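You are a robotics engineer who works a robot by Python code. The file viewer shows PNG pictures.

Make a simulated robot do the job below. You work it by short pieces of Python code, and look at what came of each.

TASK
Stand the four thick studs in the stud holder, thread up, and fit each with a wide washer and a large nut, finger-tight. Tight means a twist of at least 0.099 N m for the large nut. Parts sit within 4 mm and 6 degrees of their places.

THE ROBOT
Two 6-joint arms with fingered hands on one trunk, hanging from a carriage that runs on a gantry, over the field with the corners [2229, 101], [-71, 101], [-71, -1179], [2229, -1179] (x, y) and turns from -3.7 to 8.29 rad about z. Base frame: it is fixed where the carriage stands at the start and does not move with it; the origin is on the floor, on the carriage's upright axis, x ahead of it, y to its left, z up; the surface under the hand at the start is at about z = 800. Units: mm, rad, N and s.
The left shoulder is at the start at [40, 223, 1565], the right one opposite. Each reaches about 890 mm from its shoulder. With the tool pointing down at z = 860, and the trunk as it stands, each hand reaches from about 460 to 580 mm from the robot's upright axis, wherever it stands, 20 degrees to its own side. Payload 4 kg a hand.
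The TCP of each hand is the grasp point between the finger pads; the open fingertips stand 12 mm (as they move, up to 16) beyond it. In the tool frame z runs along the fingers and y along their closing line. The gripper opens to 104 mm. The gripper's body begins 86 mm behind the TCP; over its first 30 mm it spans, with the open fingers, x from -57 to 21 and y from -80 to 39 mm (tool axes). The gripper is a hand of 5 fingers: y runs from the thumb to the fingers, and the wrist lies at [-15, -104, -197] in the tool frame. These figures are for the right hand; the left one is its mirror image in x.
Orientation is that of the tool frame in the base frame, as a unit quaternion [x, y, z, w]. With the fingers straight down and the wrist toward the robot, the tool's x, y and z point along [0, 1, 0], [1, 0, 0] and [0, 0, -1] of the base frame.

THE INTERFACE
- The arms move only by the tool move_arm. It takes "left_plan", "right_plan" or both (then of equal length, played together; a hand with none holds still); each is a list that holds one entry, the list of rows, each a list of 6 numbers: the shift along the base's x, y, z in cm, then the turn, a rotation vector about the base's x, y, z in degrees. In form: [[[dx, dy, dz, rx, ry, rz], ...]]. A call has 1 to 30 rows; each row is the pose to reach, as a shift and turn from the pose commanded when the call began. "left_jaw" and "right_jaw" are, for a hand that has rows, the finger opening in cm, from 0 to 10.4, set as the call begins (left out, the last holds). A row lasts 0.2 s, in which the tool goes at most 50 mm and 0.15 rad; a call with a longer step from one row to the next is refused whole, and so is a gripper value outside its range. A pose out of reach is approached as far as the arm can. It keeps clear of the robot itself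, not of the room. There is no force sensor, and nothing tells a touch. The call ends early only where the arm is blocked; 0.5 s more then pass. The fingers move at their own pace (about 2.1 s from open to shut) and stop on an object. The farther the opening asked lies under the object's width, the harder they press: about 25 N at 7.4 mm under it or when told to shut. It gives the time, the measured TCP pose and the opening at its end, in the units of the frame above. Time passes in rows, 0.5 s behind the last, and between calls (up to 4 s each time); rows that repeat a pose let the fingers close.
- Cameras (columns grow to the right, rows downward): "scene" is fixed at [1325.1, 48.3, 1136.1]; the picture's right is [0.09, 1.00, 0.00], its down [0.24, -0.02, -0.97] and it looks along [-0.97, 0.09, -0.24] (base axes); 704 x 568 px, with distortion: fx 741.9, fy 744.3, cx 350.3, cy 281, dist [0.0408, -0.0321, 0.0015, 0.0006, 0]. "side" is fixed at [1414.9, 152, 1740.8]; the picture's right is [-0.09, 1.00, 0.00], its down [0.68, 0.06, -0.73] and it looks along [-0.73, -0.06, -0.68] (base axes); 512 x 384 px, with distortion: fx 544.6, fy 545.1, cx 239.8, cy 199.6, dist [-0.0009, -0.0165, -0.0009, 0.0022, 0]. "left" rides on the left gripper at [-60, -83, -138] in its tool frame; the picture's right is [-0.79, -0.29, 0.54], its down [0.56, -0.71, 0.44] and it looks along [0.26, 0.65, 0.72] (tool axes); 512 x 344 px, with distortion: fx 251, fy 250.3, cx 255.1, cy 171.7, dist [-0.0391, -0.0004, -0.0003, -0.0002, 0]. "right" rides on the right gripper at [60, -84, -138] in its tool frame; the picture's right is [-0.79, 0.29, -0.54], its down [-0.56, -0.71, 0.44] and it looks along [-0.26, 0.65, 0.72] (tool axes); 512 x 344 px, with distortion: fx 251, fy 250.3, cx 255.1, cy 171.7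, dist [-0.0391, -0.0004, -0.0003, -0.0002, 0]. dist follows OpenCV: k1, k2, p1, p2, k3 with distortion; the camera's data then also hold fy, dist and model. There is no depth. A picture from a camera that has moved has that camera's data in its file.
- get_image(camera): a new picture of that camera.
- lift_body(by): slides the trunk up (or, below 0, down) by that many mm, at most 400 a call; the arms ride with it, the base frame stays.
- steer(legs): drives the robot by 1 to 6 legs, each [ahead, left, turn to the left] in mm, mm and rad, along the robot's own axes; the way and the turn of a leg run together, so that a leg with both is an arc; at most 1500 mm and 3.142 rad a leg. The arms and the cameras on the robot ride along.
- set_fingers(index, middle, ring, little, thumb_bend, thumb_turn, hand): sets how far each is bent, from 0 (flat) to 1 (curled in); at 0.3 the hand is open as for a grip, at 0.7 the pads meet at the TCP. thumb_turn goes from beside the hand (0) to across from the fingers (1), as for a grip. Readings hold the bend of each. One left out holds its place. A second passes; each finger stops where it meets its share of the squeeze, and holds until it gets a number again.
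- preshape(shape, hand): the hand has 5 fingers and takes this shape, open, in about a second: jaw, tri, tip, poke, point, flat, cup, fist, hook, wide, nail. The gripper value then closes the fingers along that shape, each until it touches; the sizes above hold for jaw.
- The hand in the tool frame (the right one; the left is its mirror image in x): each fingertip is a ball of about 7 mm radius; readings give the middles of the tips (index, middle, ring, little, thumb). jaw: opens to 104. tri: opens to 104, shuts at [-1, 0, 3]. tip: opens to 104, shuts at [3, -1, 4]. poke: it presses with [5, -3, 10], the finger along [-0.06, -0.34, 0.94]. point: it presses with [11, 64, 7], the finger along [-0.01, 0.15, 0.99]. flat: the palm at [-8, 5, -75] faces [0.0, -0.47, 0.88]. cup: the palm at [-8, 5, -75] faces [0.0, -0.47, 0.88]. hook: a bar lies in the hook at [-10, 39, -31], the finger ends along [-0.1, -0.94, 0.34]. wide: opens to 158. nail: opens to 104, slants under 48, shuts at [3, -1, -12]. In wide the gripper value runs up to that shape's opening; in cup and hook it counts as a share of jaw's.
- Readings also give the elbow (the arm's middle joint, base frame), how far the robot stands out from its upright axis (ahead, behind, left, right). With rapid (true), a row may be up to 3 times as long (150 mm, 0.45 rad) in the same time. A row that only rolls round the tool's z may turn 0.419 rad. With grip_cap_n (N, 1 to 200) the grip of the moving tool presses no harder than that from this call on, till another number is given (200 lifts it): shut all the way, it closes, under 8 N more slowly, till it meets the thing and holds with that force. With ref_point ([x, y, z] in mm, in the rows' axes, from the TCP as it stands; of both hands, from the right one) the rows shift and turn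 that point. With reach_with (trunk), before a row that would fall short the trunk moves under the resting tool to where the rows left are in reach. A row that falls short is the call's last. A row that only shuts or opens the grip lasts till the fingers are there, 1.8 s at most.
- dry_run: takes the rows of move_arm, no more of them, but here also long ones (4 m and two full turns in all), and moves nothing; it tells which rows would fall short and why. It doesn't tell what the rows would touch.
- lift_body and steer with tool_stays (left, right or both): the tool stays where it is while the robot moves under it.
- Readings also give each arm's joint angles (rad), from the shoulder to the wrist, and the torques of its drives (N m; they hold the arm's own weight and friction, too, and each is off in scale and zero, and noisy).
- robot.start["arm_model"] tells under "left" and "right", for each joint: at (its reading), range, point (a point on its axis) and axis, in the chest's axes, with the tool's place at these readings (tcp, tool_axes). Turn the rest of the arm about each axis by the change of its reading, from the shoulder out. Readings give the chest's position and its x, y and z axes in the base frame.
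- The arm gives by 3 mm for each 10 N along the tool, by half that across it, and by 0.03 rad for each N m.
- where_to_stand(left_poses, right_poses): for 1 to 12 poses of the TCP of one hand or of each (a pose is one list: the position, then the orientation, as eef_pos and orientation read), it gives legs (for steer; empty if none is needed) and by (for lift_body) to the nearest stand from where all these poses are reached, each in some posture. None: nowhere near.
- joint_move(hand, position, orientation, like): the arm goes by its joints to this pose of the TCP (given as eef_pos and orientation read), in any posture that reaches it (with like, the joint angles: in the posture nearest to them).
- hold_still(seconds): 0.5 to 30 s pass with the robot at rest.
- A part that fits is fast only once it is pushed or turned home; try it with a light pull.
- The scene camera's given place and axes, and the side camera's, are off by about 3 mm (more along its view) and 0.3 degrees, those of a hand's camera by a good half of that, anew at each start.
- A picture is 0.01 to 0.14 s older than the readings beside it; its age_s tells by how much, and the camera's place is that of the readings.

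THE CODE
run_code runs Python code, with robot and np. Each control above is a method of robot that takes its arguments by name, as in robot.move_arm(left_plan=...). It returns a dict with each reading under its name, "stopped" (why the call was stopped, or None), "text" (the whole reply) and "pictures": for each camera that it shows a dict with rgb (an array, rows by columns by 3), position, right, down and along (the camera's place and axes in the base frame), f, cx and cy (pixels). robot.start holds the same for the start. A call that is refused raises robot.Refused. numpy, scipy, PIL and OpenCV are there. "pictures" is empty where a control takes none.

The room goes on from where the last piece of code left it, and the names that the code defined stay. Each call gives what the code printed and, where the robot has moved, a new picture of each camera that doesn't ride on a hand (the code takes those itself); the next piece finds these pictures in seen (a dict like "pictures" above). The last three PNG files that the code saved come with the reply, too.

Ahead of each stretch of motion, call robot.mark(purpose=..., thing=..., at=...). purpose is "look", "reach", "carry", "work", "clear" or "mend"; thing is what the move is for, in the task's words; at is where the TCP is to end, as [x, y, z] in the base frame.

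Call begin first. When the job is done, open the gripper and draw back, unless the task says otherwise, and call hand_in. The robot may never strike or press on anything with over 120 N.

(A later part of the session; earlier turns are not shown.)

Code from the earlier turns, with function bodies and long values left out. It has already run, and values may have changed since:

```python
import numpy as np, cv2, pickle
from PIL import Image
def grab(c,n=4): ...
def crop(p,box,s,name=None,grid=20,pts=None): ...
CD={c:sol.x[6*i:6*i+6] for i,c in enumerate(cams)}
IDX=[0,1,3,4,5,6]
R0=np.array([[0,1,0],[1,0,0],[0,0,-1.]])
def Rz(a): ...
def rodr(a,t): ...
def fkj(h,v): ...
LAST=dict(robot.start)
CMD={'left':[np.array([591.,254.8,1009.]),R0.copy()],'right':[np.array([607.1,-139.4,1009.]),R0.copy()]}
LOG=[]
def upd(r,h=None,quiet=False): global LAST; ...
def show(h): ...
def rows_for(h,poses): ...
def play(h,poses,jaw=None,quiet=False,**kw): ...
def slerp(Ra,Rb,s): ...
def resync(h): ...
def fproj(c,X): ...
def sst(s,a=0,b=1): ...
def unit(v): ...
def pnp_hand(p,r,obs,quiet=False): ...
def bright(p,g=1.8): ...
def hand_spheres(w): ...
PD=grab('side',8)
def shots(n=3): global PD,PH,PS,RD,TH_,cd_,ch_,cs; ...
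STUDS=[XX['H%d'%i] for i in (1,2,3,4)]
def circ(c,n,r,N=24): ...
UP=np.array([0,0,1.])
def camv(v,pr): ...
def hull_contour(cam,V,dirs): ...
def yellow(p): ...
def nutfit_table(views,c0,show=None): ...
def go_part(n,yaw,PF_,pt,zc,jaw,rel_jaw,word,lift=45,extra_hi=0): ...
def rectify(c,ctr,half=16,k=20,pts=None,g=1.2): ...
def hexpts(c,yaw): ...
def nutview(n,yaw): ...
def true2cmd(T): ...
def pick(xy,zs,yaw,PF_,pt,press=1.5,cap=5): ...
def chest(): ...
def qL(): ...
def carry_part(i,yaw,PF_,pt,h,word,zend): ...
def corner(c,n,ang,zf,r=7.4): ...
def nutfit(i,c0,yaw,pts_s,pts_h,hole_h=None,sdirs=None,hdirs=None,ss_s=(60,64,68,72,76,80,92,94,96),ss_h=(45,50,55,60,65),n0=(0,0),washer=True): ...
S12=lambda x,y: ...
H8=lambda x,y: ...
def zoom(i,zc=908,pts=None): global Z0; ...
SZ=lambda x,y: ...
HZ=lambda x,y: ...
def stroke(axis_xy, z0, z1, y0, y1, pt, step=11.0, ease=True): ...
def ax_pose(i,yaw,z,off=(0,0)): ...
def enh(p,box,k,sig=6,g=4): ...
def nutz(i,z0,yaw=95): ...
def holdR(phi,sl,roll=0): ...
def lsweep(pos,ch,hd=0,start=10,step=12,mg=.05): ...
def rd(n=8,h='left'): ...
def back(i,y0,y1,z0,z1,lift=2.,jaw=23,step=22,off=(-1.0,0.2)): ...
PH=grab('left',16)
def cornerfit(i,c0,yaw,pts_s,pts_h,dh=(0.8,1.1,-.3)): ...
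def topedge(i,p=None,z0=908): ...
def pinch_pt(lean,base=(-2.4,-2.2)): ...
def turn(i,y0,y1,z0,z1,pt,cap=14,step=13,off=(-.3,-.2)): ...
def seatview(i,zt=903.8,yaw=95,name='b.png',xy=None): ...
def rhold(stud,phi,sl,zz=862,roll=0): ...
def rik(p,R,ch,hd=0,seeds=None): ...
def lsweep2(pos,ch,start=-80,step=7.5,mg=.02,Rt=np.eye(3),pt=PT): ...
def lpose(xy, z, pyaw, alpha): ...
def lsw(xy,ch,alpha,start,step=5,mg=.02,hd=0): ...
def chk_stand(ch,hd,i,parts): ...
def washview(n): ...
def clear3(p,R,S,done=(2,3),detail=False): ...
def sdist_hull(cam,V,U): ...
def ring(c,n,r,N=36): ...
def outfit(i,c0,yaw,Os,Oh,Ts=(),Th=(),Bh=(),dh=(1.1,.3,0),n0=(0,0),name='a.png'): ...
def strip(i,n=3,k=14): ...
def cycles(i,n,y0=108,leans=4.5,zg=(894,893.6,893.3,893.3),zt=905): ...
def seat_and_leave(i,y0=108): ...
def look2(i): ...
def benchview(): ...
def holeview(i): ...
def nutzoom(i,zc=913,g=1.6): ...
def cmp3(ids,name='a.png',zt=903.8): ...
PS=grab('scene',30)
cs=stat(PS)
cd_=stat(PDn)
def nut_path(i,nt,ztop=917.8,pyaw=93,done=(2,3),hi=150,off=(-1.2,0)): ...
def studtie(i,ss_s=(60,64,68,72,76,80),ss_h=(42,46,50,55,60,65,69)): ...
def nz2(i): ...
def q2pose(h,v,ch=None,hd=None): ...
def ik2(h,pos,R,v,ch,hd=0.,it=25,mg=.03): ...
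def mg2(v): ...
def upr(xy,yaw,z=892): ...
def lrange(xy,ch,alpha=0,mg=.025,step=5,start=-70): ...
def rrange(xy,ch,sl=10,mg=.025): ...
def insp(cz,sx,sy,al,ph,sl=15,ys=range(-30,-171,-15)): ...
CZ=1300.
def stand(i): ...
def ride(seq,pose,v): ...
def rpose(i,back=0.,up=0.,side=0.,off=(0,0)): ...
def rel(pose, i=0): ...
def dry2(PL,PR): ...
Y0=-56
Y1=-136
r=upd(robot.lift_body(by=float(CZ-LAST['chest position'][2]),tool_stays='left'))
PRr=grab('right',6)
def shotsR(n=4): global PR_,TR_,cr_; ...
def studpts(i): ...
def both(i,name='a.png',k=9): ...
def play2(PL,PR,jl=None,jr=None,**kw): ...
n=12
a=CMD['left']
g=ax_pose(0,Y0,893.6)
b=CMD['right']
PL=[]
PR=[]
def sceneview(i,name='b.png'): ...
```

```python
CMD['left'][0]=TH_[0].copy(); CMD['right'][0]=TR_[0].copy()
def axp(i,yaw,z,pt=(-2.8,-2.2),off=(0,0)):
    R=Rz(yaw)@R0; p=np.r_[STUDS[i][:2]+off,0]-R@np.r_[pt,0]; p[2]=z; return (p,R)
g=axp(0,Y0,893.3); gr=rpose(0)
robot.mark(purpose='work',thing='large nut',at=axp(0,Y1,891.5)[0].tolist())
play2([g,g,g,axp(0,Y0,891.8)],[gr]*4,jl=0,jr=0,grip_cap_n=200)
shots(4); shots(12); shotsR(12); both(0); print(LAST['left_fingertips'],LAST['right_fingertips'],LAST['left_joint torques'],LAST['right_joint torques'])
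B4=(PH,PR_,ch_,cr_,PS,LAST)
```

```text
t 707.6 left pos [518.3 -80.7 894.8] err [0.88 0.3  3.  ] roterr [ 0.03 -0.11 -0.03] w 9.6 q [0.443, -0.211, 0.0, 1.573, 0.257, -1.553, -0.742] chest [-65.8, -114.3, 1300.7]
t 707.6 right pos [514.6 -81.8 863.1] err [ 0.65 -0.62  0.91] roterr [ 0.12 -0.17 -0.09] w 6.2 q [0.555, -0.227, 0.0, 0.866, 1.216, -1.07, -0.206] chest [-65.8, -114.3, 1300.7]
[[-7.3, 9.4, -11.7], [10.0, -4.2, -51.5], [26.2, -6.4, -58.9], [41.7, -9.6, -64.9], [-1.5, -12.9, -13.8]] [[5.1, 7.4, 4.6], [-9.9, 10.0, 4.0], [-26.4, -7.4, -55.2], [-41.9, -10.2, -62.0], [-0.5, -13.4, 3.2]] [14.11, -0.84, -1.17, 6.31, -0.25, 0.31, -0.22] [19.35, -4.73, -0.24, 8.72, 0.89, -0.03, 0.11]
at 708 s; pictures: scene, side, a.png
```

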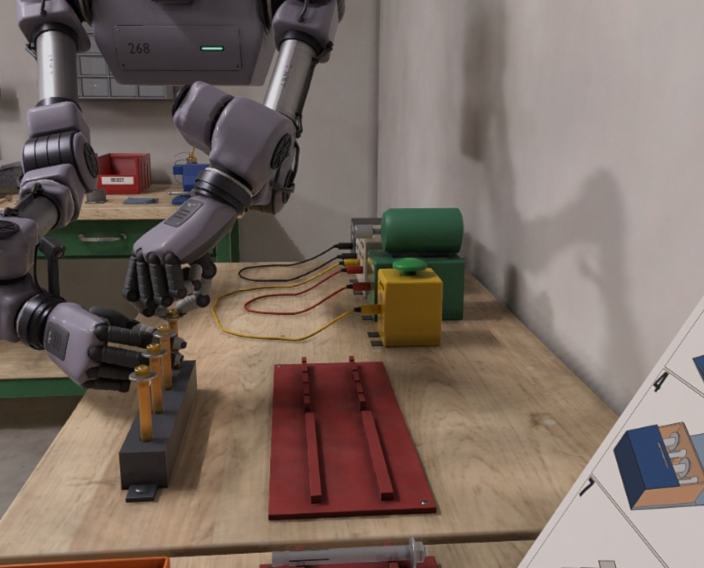

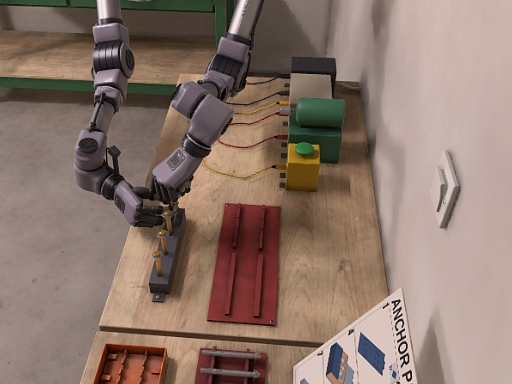

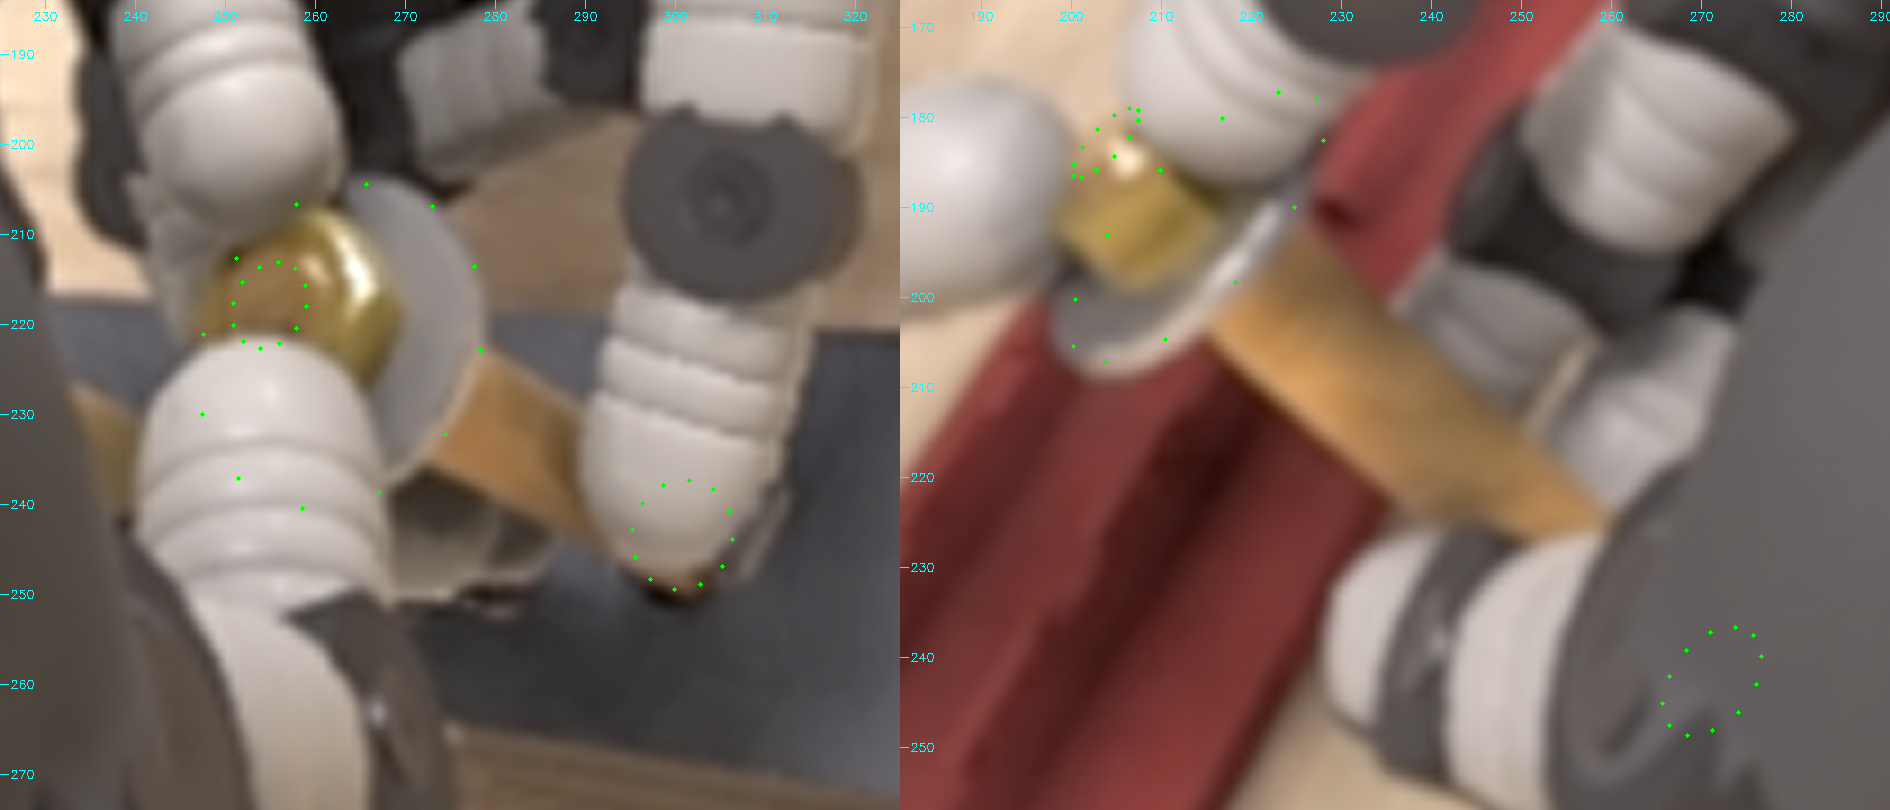

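```python
def twist(i,y0,y1,z=890.8,step=9,pt=(-2.8,-2.2),off=(0,0)):
    n=int(np.ceil(abs(y1-y0)/step)); P=[axp(i,y0+(y1-y0)*k/n,z,pt,off) for k in range(1,n+1)]
    play('left',P); print(LAST['left_fingertips'][0],LAST['left_fingertips'][4],LAST['right_fingertips'][0],LAST['right_fingertips'][1],LAST['right_fingertips'][4],LAST['right_gripper_width'],LAST['left_joint torques'],LAST['right_joint torques'])
def hexview(S,name='a.png'):
    Image.fromarray(np.vstack([np.hstack([crop(bright(s[0],1.2),(236,195,286,245),12,None,10) for s in S]),np.hstack([crop(bright(s[1],1.1),(185,168,275,238),6.67,None,10)[:,:600] for s in S])])).save(name)
twist(0,Y0,Y0-40)
shots(4); shots(12); shotsR(12); MID=(PH,PR_,ch_,cr_,PS,LAST); hexview([B4,MID])
```

```text
t 709.3 left pos [516.9 -83.2 893.4] err [0.48 0.03 2.6 ] roterr [-0.24 -0.22 -0.07] w 7.8 q [0.648, -0.124, 0.0, 1.281, 0.567, -1.812, -1.3] chest [-65.3, -113.4, 1302.0]
[-7.3, 9.4, -11.7] [-0.5, -11.4, -13.6] [5.9, 3.9, 2.3] [-9.7, 5.3, 3.2] [0.2, -6.9, 1.3] 3.9 [14.48, 2.42, -1.49, 4.99, -1.11, -0.82, -0.19] [21.42, 1.19, -0.25, 10.39, 0.07, 1.28, 0.2]
at 709 s; pictures: scene, side, a.png
```

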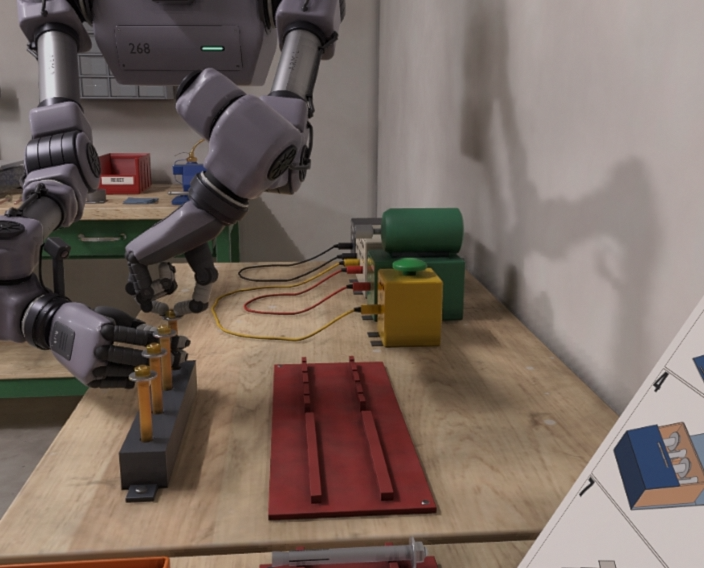

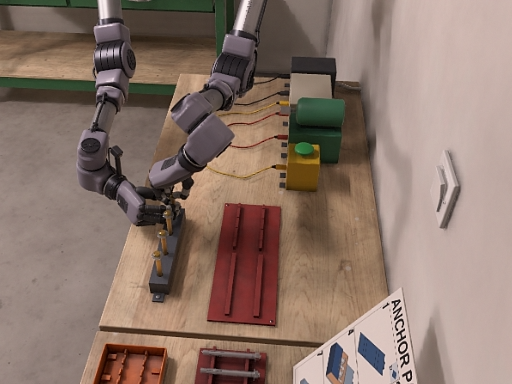

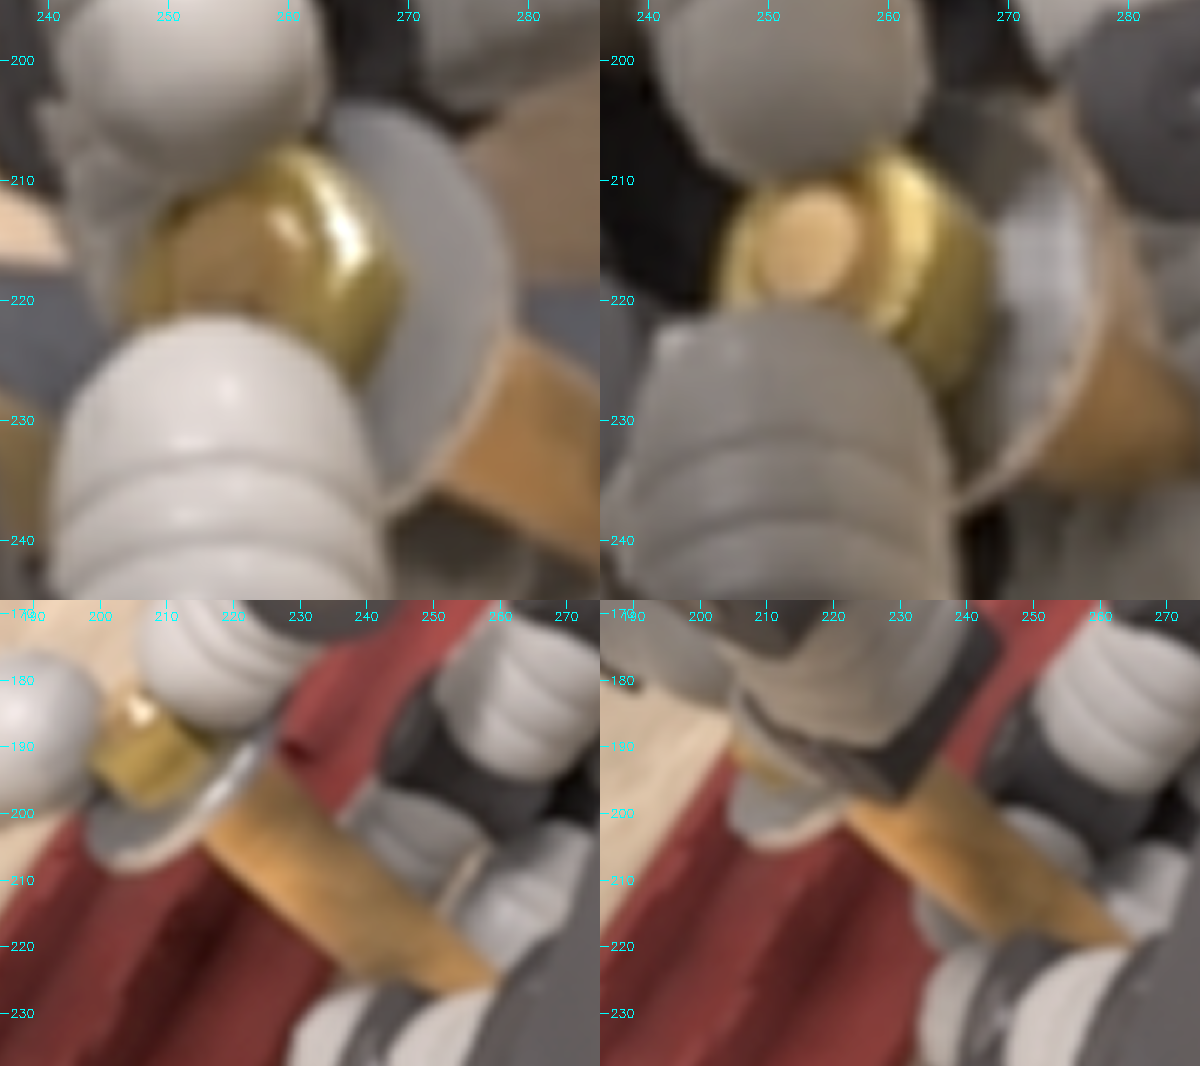

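```python
def wrench(h,r1,r0):
    v=np.array(r1[h+'_joint angles'])[IDX]; p,R,J,ps=fkj(h,v); J=J.copy(); J[:3]/=1000; J[3:]/=200
    dt=(np.array(r1[h+'_joint torques'])-r0[h+'_joint torques'])[IDX]; W=1/np.array([1,1,.8,.25,.25,.12])
    F=np.linalg.lstsq(J[:3].T*W[:,None],dt*W,rcond=None)[0]; H=rodr([0,0,1.],chest()[1])
    return np.round(H@F,1),np.round(dt-J[:3].T@F,2)
print([ (l['t'],l['right_joint torques']) for l in LOG[-4:]])
print('force by right hand',wrench('right',LOG[-1],LOG[-3]),wrench('right',LOG[-2],LOG[-3]))
print(TR_[0],CMD['right'][0],TR_[1].T@(np.r_[STUDS[0][:2],860]-TR_[0]),TH_[0],CMD['left'][0])
both(0); sceneview(0)
Image.fromarray(crop(bright(PR_,1.1),(180,140,330,290),7,None,10,pts=fproj(cr_,TR_[0]+np.array(LAST['right_fingertips'])@TR_[1].T))).save('c.png')
```

```text
[(703.6, [20.12, -2.47, -0.49, 9.25, 0.97, 0.21, 0.07]), (706.3, [19.8, -5.38, -0.32, 9.35, 1.08, 0.14, 0.05]), (707.6, [19.35, -4.73, -0.24, 8.72, 0.89, -0.03, 0.11]), (709.3, [21.42, 1.19, -0.25, 10.39, 0.07, 1.28, 0.2])]
force by right hand (array([ 2.3, -9.9, -0.2]), array([ 0.16, -0.27, -0.08, -0.16, -0.02,  0.16])) (array([-1.1, -1. , -0.3]), array([ 0.13,  0.02, -0.37, -0.02,  0.  ,  0.09]))
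[512.96 -75.87 863.56] [513.95 -81.18 862.19] [-4.7  -0.06 -3.88] [517.48 -83.28 894.39] [516.42 -83.23 890.8 ]
at 709 s; pictures: a.png, b.png, c.png
```

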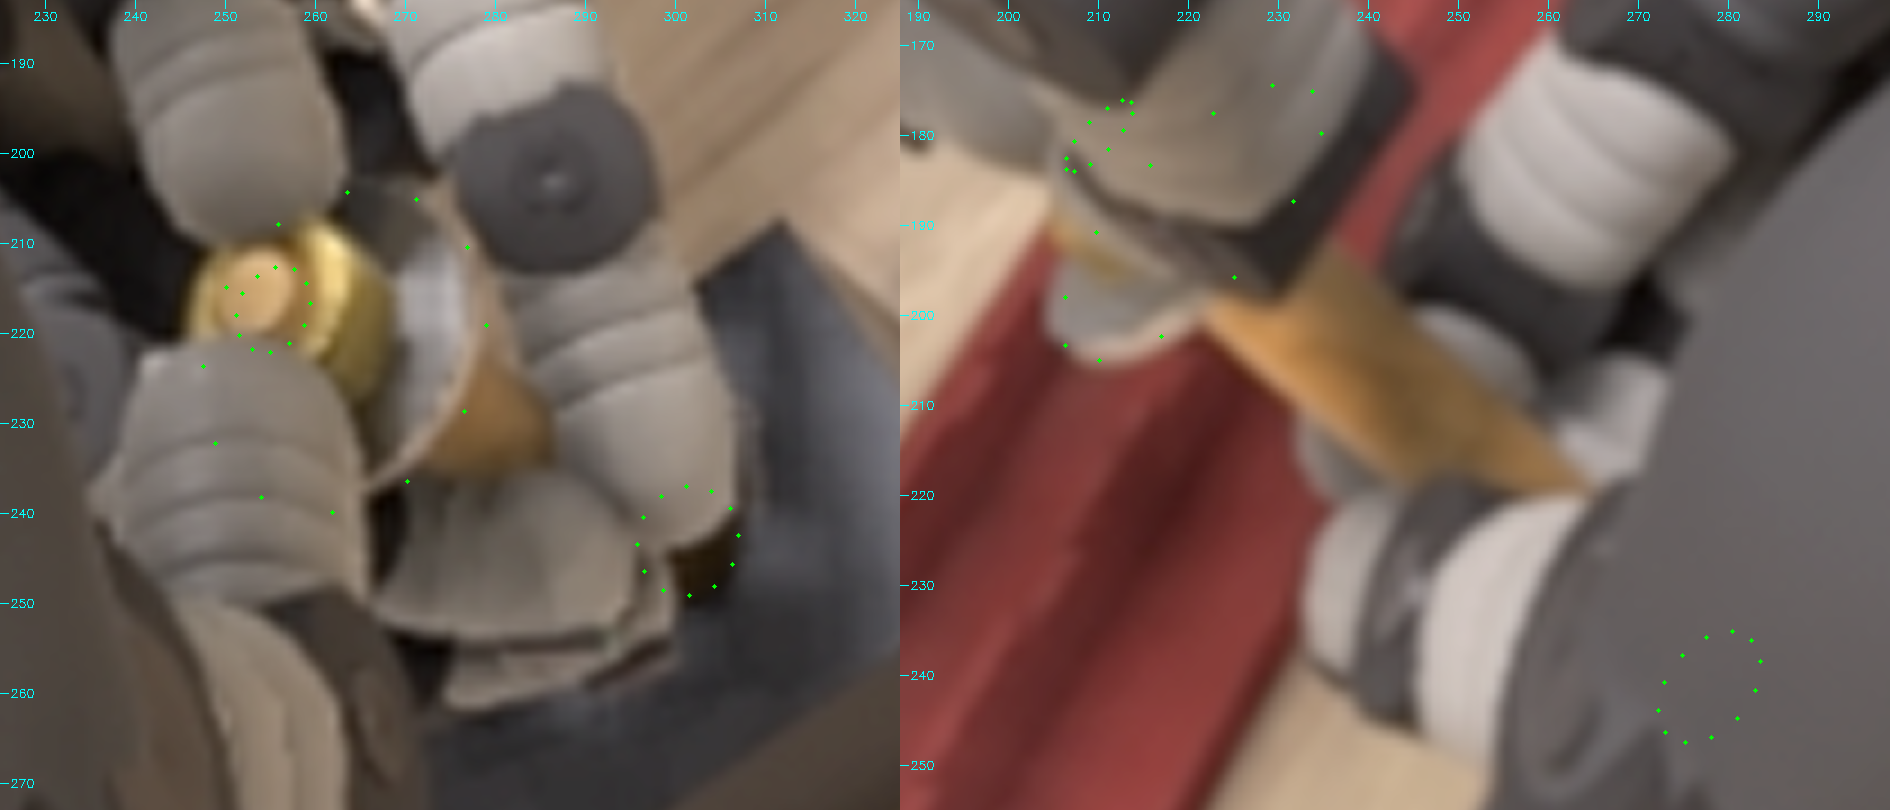

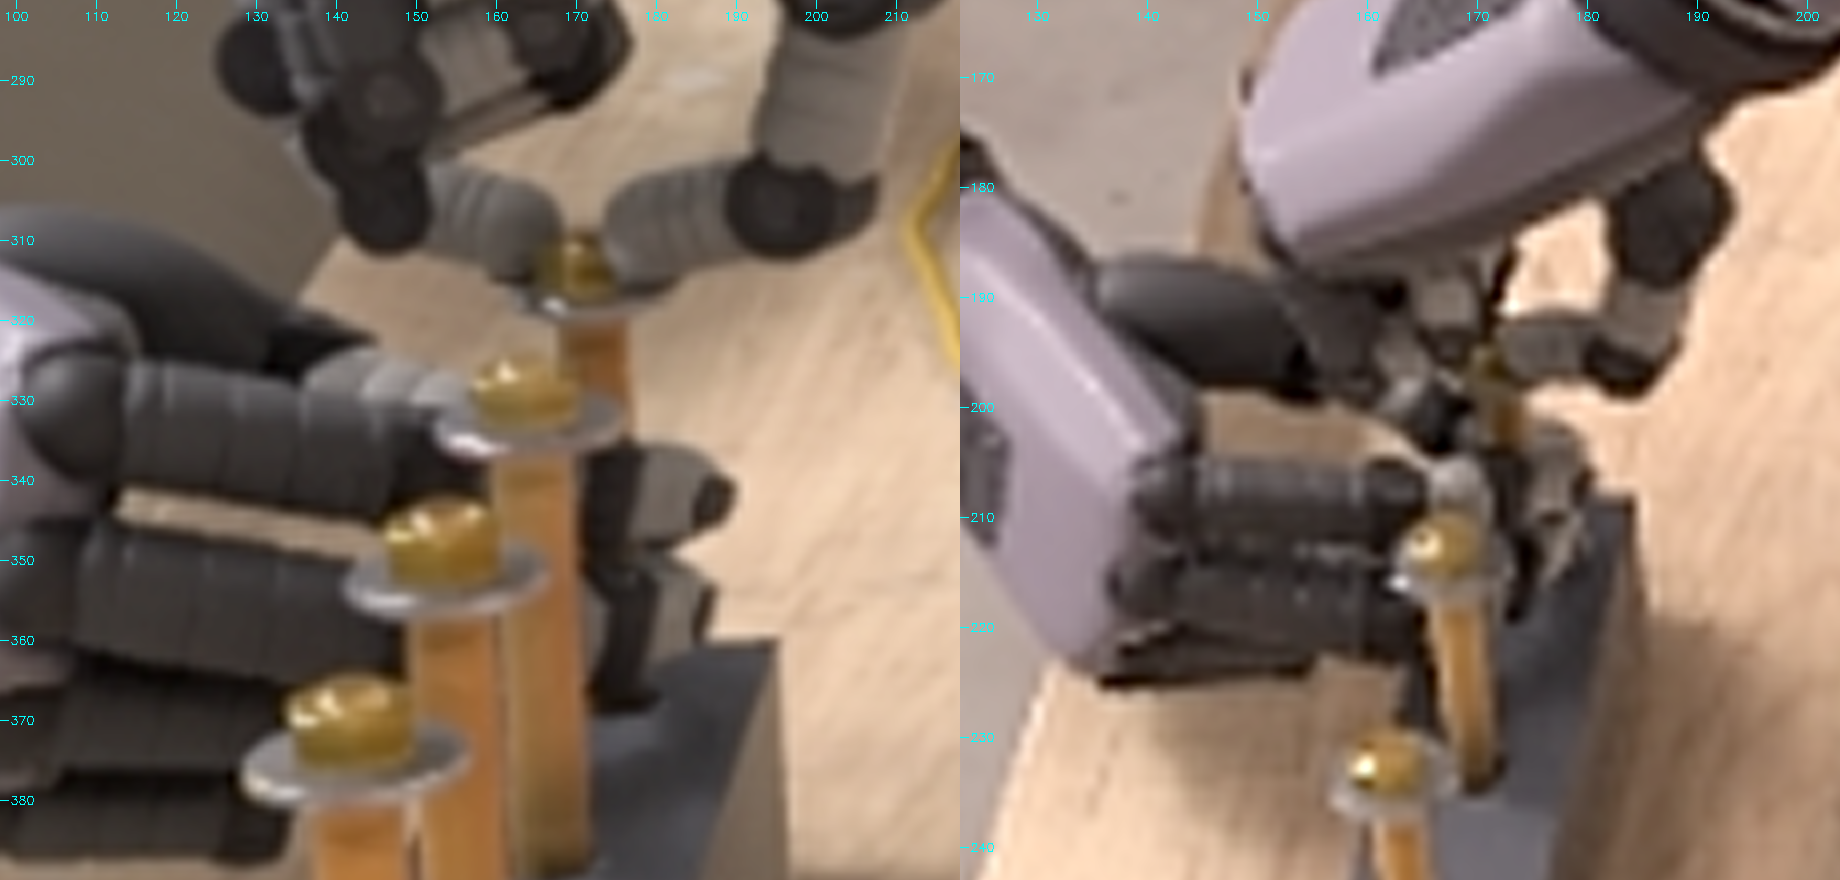

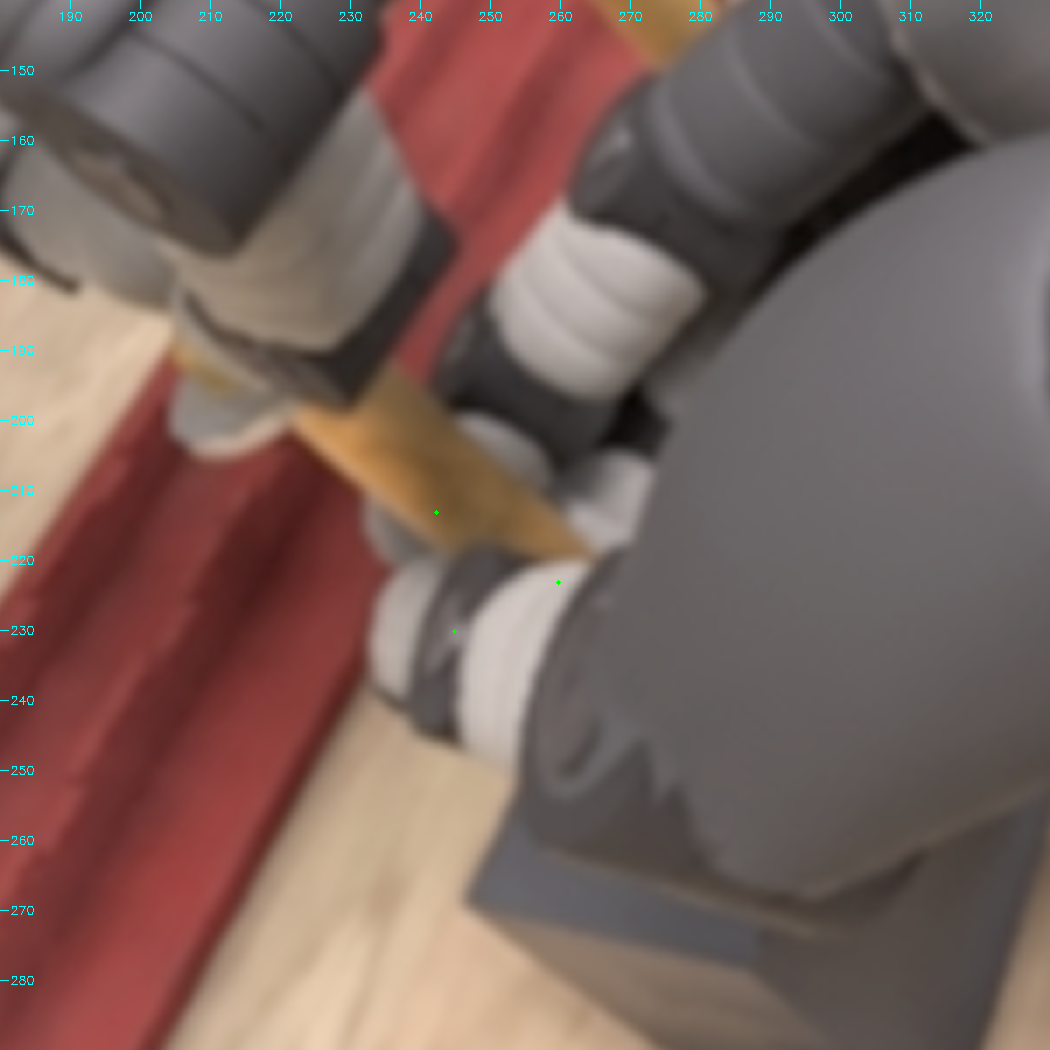

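```python
dirR=unit(rpose(0)[1][:,2]*[1,1,0]); offL=-2.6*dirR[:2]
b=CMD['right']; gr=(b[0]-6*dirR,b[1]); ya=Y0-40; yb=-143
PL=[axp(0,ya,890.8,off=offL*.5),axp(0,ya,890.8,off=offL)]+[axp(0,y,890.8,off=offL) for y in np.linspace(ya,yb,7)[1:]]
PR=[(b[0]-3*dirR,b[1])]+[gr]*7
print(dry2(PL,PR).split('\n')[0])
play2(PL,PR)
print(LAST['left_fingertips'][0],LAST['left_fingertips'][4],LAST['right_fingertips'][0],LAST['right_fingertips'][1],LAST['right_fingertips'][4],LAST['left_joint torques'],LAST['right_joint torques'])
print('force by right hand',wrench('right',LOG[-1],LOG[-4]))
shots(4); shots(12); shotsR(12); END=(PH,PR_,ch_,cr_,PS,LAST); hexview([B4,MID,END]); sceneview(0)
```

```text
every row is in reach
t 711.3 left pos [515.3 -86.7 894. ] err [1.01 0.16 3.2 ] roterr [-0.26 -0.    0.02] w 7.9 q [1.009, -0.175, 0.0, 0.579, 0.461, -1.958, -2.098] chest [-64.9, -113.6, 1300.3]
t 711.3 right pos [513.1 -74.7 862.7] err [-2.   12.37  0.51] roterr [ 0.63 -0.03  0.18] w 3.2 q [0.555, -0.232, 0.0, 0.859, 1.22, -1.07, -0.209] chest [-64.9, -113.6, 1300.3]
[-7.3, 9.4, -11.7] [-0.5, -11.4, -13.6] [5.4, 3.2, 1.9] [-9.7, 5.3, 3.2] [-0.1, -6.0, 0.2] [16.63, 4.43, -1.02, 3.87, -1.57, -1.45, -0.1] [21.65, 7.52, -0.05, 11.7, -0.59, 2.02, 0.23]
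force by right hand (array([  2.5, -19.5,   0.4]), array([-0.59, -0.24,  0.3 , -0.12,  0.02,  0.18]))
at 711 s; pictures: scene, side, a.png, b.png
```

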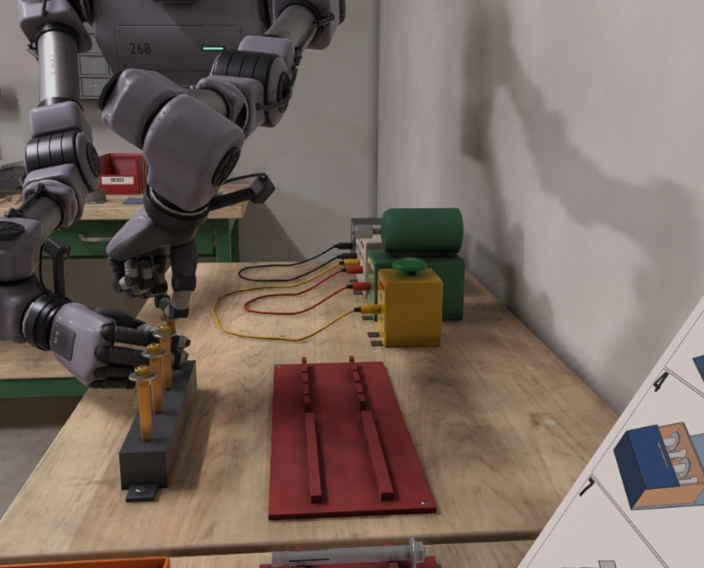

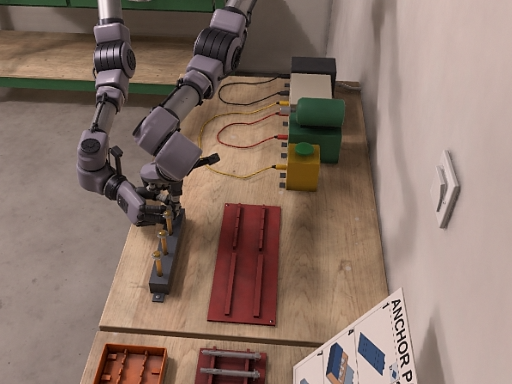

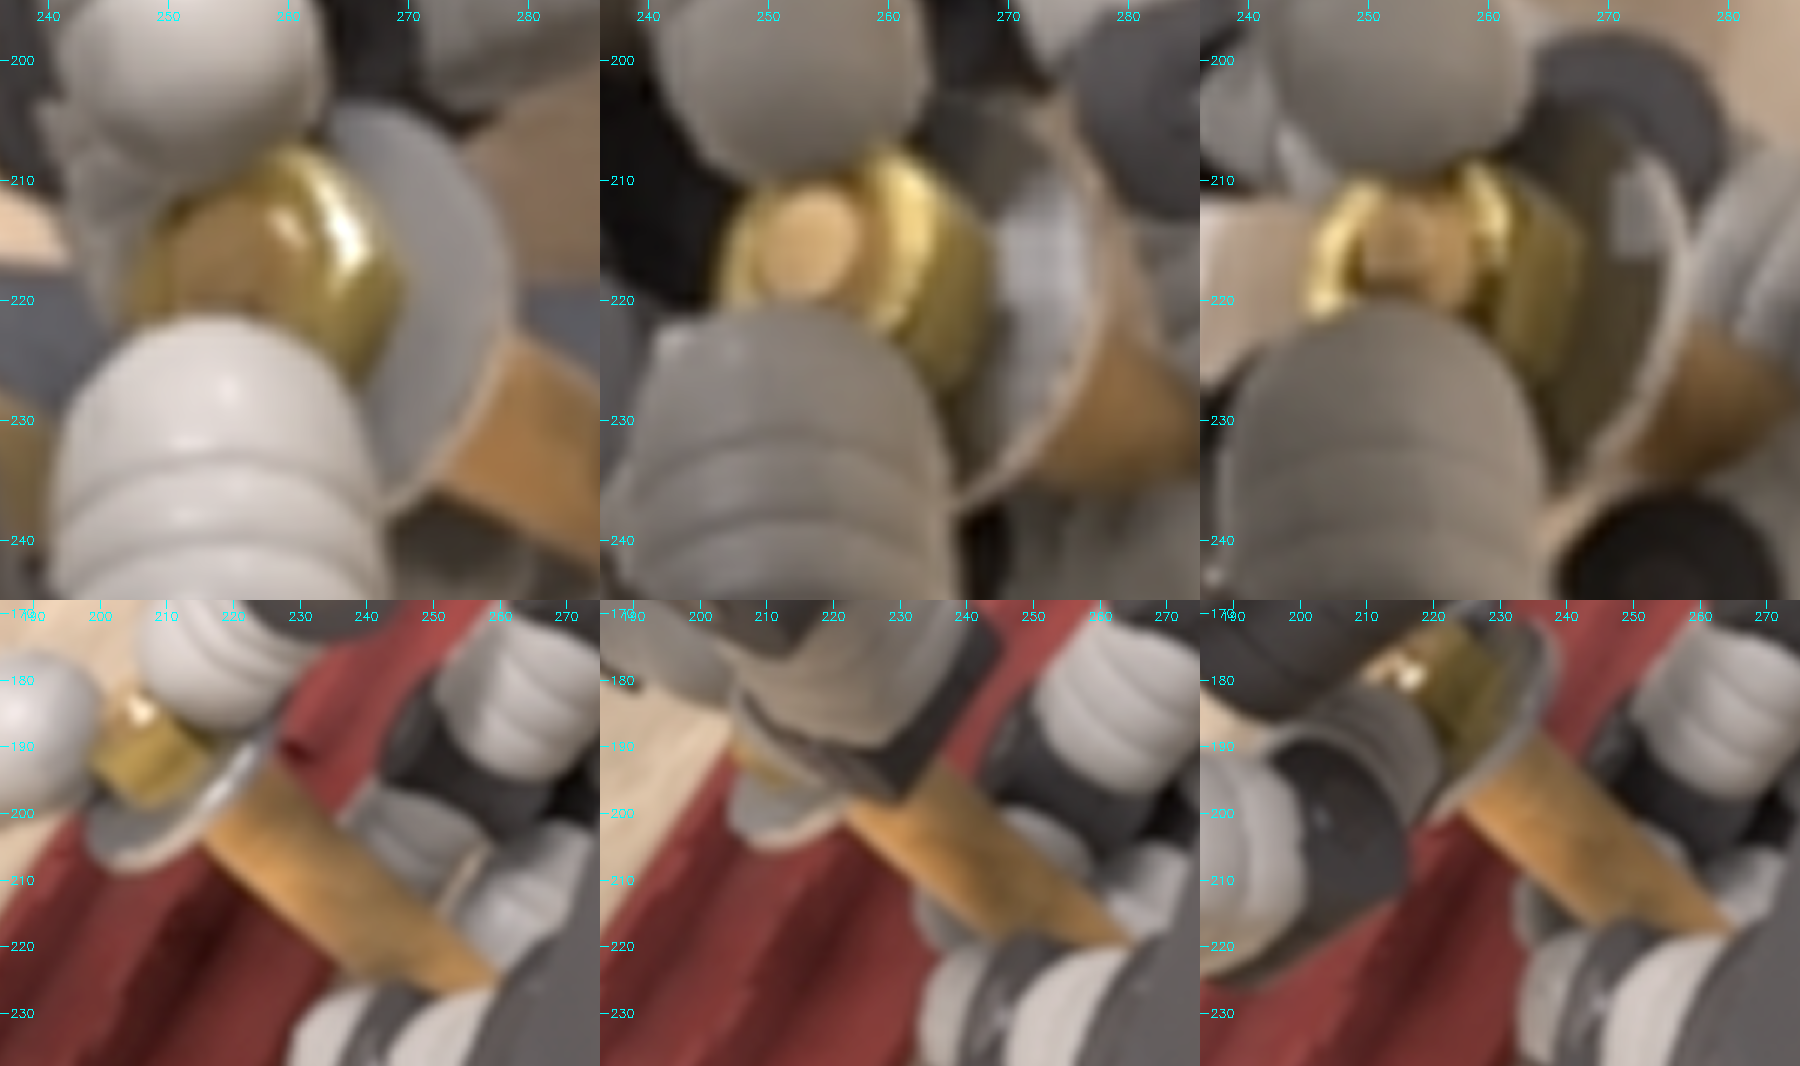

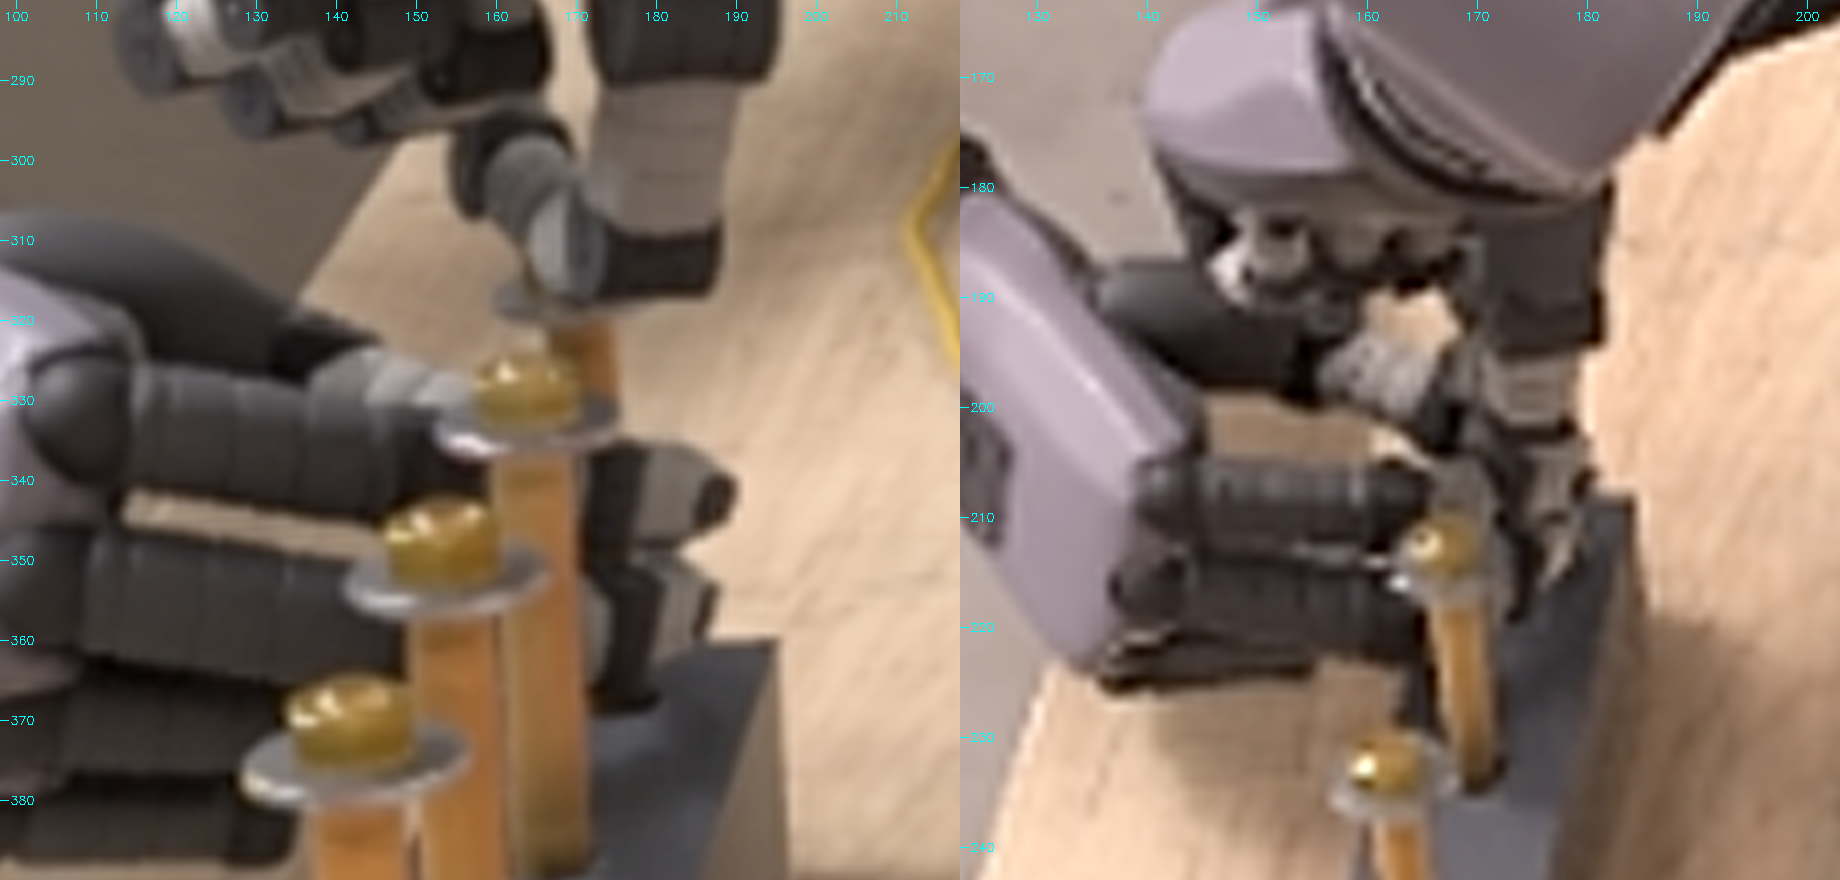

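```python
r=robot.dry_run(left_plan=[[[0,0,0,0,0,0]]]); print([k for k in r]); print(r['text'])
print(LAST['text'][:2500])
# last-joint torques at the ends of free-running strokes and at open-handed rests
for l in LOG[-46:]:
    print(l['t'],l['left_gripper_width'],l['left_joint angles'][-1],l['left_joint torques'],l['right_joint torques'])
```

```text
['stopped', 'text', 'every row is in reach', 'left fingertips at the last pose, as now bent (base frame)', 'pictures']
every row is in reach
left fingertips at the last pose, as now bent (base frame): [[502.0, -86.0, 903.0], [523.0, -92.0, 950.0], [534.0, -105.0, 957.0], [546.0, -116.0, 962.0], [524.0, -79.0, 905.0]]
t: 711.3
left_eef_pos: [515.3, -86.7, 894.0]
left_orientation: [0.895, -0.446, 0.001, 0.002]
left_gripper_width: 7.9
left_shape: nail
left_bend: [0.74, 1.0, 1.0, 1.0, 0.5, 1.0]
left_fingertips: [[-7.3, 9.4, -11.7], [10.6, -3.2, -59.2], [26.6, -4.0, -65.9], [43.4, -6.8, -71.2], [-0.5, -11.4, -13.6]]
left_joint angles: [1.009, -0.175, 0.0, 0.579, 0.461, -1.958, -2.098]
left_joint torques: [16.63, 4.43, -1.02, 3.87, -1.57, -1.45, -0.1]
left_elbow: [296.0, 2.2, 1146.2]
right_eef_pos: [513.1, -74.7, 862.7]
right_orientation: [0.501, 0.611, 0.39, -0.473]
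right_gripper_width: 3.2
right_shape: tri
right_bend: [0.72, 0.71, 1.0, 1.0, 0.67, 1.0]
right_fingertips: [[5.4, 3.2, 1.9], [-9.7, 5.3, 3.2], [-26.6, -5.4, -65.1], [-42.9, -7.4, -71.4], [-0.1, -6.0, 0.2]]
right_joint angles: [0.555, -0.232, 0.0, 0.859, 1.22, -1.07, -0.209]
right_joint torques: [21.65, 7.52, -0.05, 11.7, -0.59, 2.02, 0.23]
right_elbow: [156.0, -291.7, 1031.7]
left joints allow a turn about the tool's z of: [0.0, -1.396]
right joints allow a turn about the tool's z of: [0.524, -0.175]
trunk travel left (down, up): [-473.0, 327.0]
robot x, y, heading: [-67.7, -113.0, -0.137]
stands out: [709.0, 94.0, 289.0, 288.0]
chest position: [-64.9, -113.6, 1300.3]
chest axes: [[0.991, -0.1342, -0.0001], [0.1342, 0.991, 0.0017], [-0.0001, -0.0017, 1.0]]
554.5 22.3 -2.297 [13.08, 8.56, -0.89, 5.54, -0.24, -0.63, -0.23] [-5.27, 3.0, -0.41, 7.24, -0.31, 0.51, 0.16]
560.4 33.4 1.674 [-2.26, 11.57, -1.32, 3.62, -0.66, -0.21, -0.13] [-5.24, 3.55, -0.28, 7.18, -0.19, 0.46, 0.16]
561.5 34.0 1.712 [-2.66, 10.49, -1.17, 2.74, -0.42, -0.07, -0.2] [-4.87, 2.61, -0.39, 6.98, -0.33, 0.39, 0.17]
562.6 18.0 1.71 [-2.22, 10.22, -1.31, 1.85, -0.35, -0.09, -0.22] [-4.92, 2.97, -0.24, 6.82, -0.28, 0.43, 0.13]
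563.5 16.6 1.677 [-1.97, 11.59, -0.91, 3.28, -0.54, -0.24, -0.2] [-5.11, 2.91, -0.15, 6.99, -0.26, 0.53, 0.1]
567.4 16.2 2.374 [10.67, 2.77, -1.37, 5.95, -1.25, -0.66, -0.22] [-5.24, 3.71, -0.23, 7.17, -0.22, 0.52, 0.08]
568.2 16.2 2.377 [11.07, 3.58, -1.09, 6.35, -1.27, -0.68, -0.26] [-5.34, 3.36, -0.22, 7.02, -0.29, 0.48, 0.19]
568.8 16.2 2.382 [11.44, 3.0, -0.96, 5.99, -1.21, -0.64, -0.17] [-5.13, 3.2, -0.25, 7.11, -0.29, 0.5, 0.15]
569.8 16.2 2.396 [10.83, 3.66, -1.28, 5.91, -1.19, -0.73, -0.22] [-5.16, 3.55, -0.15, 7.26, -0.28, 0.49, 0.15]
571.1 25.6 2.396 [11.61, 3.37, -1.13, 5.58, -1.24, -0.63, -0.16] [-5.02, 3.13, -0.43, 7.18, -0.28, 0.48, 0.15]
574.2 22.0 1.562 [4.03, 5.59, -0.99, 5.86, -1.06, -0.03, -0.2] [-5.37, 2.92, -0.19, 7.16, -0.26, 0.46, 0.16]
575.7 23.4 1.688 [3.23, 5.98, -1.1, 4.41, -0.54, -0.08, -0.2] [-5.05, 3.05, -0.18, 7.26, -0.26, 0.51, 0.14]
576.8 11.0 1.689 [3.25, 5.25, -1.06, 3.91, -0.68, -0.28, -0.2] [-5.65, 3.84, -0.14, 7.34, -0.26, 0.58, 0.11]
581.2 6.8 2.716 [12.19, 3.26, -1.4, 5.88, -1.12, -0.78, -0.16] [-4.96, 3.27, -0.2, 7.37, -0.26, 0.5, 0.14]
582.2 6.8 2.683 [11.51, 4.85, -1.27, 5.84, -0.95, -0.57, -0.22] [-5.27, 2.7, -0.34, 6.97, -0.33, 0.48, 0.12]
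582.9 7.2 2.683 [10.81, 4.46, -1.14, 5.77, -0.84, -0.42, -0.15] [-4.99, 2.79, -0.38, 7.01, -0.28, 0.37, 0.13]
584.5 23.2 2.683 [11.4, 4.65, -1.08, 5.91, -1.01, -0.64, -0.18] [-5.17, 3.05, -0.23, 6.97, -0.3, 0.47, 0.16]
585.7 23.1 2.676 [12.59, 3.04, -1.2, 5.7, -1.09, -0.72, -0.19] [-5.41, 3.75, -0.49, 7.22, -0.25, 0.51, 0.12]
593.0 8.2 -2.674 [12.37, 5.61, -1.04, 4.2, -0.41, -0.25, -0.23] [-5.3, 3.54, -0.2, 7.05, -0.22, 0.41, 0.15]
596.9 22.5 2.683 [13.06, 4.18, -0.91, 5.07, -1.09, -0.75, -0.25] [-4.74, 2.87, -0.28, 7.41, -0.24, 0.53, 0.11]
602.9 9.0 -2.674 [12.45, 6.12, -1.1, 4.63, -0.48, -0.27, -0.26] [-5.61, 3.56, -0.45, 7.33, -0.23, 0.48, 0.12]
606.8 22.4 2.683 [13.08, 4.14, -1.41, 5.29, -1.06, -0.84, -0.2] [-4.99, 3.09, -0.36, 7.15, -0.25, 0.57, 0.11]
613.1 0.0 -2.665 [14.82, 1.82, -1.0, 6.62, 0.84, 0.43, -0.45] [-5.43, 3.73, -0.27, 7.19, -0.26, 0.37, 0.17]
617.0 21.9 2.683 [12.76, 4.07, -1.23, 5.38, -1.21, -0.87, -0.17] [-4.77, 3.14, -0.31, 7.12, -0.19, 0.57, 0.13]
623.3 7.6 -2.667 [12.57, 6.03, -1.19, 5.21, -0.35, -0.41, -0.27] [-5.64, 3.76, -0.06, 6.89, -0.22, 0.41, 0.16]
627.4 22.5 2.684 [12.9, 4.02, -1.34, 5.18, -1.12, -0.78, -0.28] [-4.89, 2.82, -0.31, 7.44, -0.26, 0.53, 0.15]
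633.9 7.8 -2.662 [11.85, 6.18, -1.02, 5.02, -0.36, -0.6, -0.16] [-5.25, 3.72, -0.43, 7.06, -0.26, 0.48, 0.15]
637.9 21.8 2.684 [13.17, 4.28, -1.09, 5.28, -1.12, -0.79, -0.22] [-4.81, 2.8, -0.21, 7.18, -0.26, 0.51, 0.14]
643.8 7.5 -2.665 [12.39, 5.72, -0.97, 4.72, -0.48, -0.63, -0.25] [-5.67, 3.78, -0.18, 7.38, -0.18, 0.46, 0.15]
647.7 21.7 2.683 [12.53, 3.87, -0.77, 6.09, -1.09, -0.92, -0.23] [-4.94, 3.07, -0.16, 7.31, -0.27, 0.53, 0.09]
653.9 8.6 -2.662 [12.55, 6.04, -1.37, 4.77, -0.36, -0.79, -0.22] [-5.54, 3.81, -0.24, 7.21, -0.2, 0.42, 0.15]
658.0 22.1 2.683 [12.9, 3.44, -1.06, 5.5, -1.09, -0.8, -0.23] [-4.92, 2.89, -0.15, 7.27, -0.25, 0.53, 0.11]
664.3 8.0 -2.665 [12.51, 6.17, -1.26, 4.79, -0.48, -0.59, -0.24] [-5.84, 3.74, -0.28, 7.34, -0.24, 0.5, 0.15]
669.0 21.7 2.681 [12.07, 3.41, -1.36, 5.55, -1.2, -0.85, -0.14] [-5.25, 3.11, -0.39, 7.15, -0.3, 0.46, 0.13]
674.8 7.2 -2.66 [11.15, 6.19, -1.26, 3.79, -0.37, -0.55, -0.23] [-5.53, 3.55, -0.08, 7.53, -0.2, 0.53, 0.16]
678.7 21.9 2.683 [12.4, 3.27, -1.36, 5.51, -0.97, -0.84, -0.21] [-4.87, 2.86, -0.2, 7.05, -0.33, 0.53, 0.13]
684.9 7.8 -2.656 [11.24, 5.31, -1.23, 3.63, -0.24, -0.21, -0.28] [-5.68, 3.5, -0.29, 7.21, -0.18, 0.53, 0.1]
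689.3 24.9 -0.096 [4.82, 8.01, -1.14, 6.71, -0.85, 0.6, -0.24] [-5.44, 3.73, -0.2, 7.08, -0.3, 0.48, 0.15]
690.2 24.9 -0.098 [4.14, 8.6, -1.05, 6.99, -0.77, 0.68, -0.18] [-5.29, 3.2, -0.19, 7.11, -0.29, 0.55, 0.11]
694.0 24.9 -0.098 [4.14, 9.22, -1.39, 6.81, -0.72, 0.71, -0.2] [20.46, -1.9, -0.36, 9.14, 1.09, 0.14, 0.06]
700.1 24.9 -0.895 [14.56, -0.33, -1.22, 6.87, -0.22, 0.27, -0.14] [20.06, -2.27, -0.37, 9.48, 1.02, 0.23, 0.09]
703.6 24.9 -0.695 [15.25, -1.53, -1.02, 6.83, -0.15, 0.58, -0.18] [20.12, -2.47, -0.49, 9.25, 0.97, 0.21, 0.07]
706.3 20.9 -0.744 [15.25, -1.05, -1.39, 6.56, -0.12, 0.5, -0.2] [19.8, -5.38, -0.32, 9.35, 1.08, 0.14, 0.05]
707.6 9.6 -0.742 [14.11, -0.84, -1.17, 6.31, -0.25, 0.31, -0.22] [19.35, -4.73, -0.24, 8.72, 0.89, -0.03, 0.11]
709.3 7.8 -1.3 [14.48, 2.42, -1.49, 4.99, -1.11, -0.82, -0.19] [21.42, 1.19, -0.25, 10.39, 0.07, 1.28, 0.2]
711.3 7.9 -2.098 [16.63, 4.43, -1.02, 3.87, -1.57, -1.45, -0.1] [21.65, 7.52, -0.05, 11.7, -0.59, 2.02, 0.23]
at 711 s; pictures: scene, side
```

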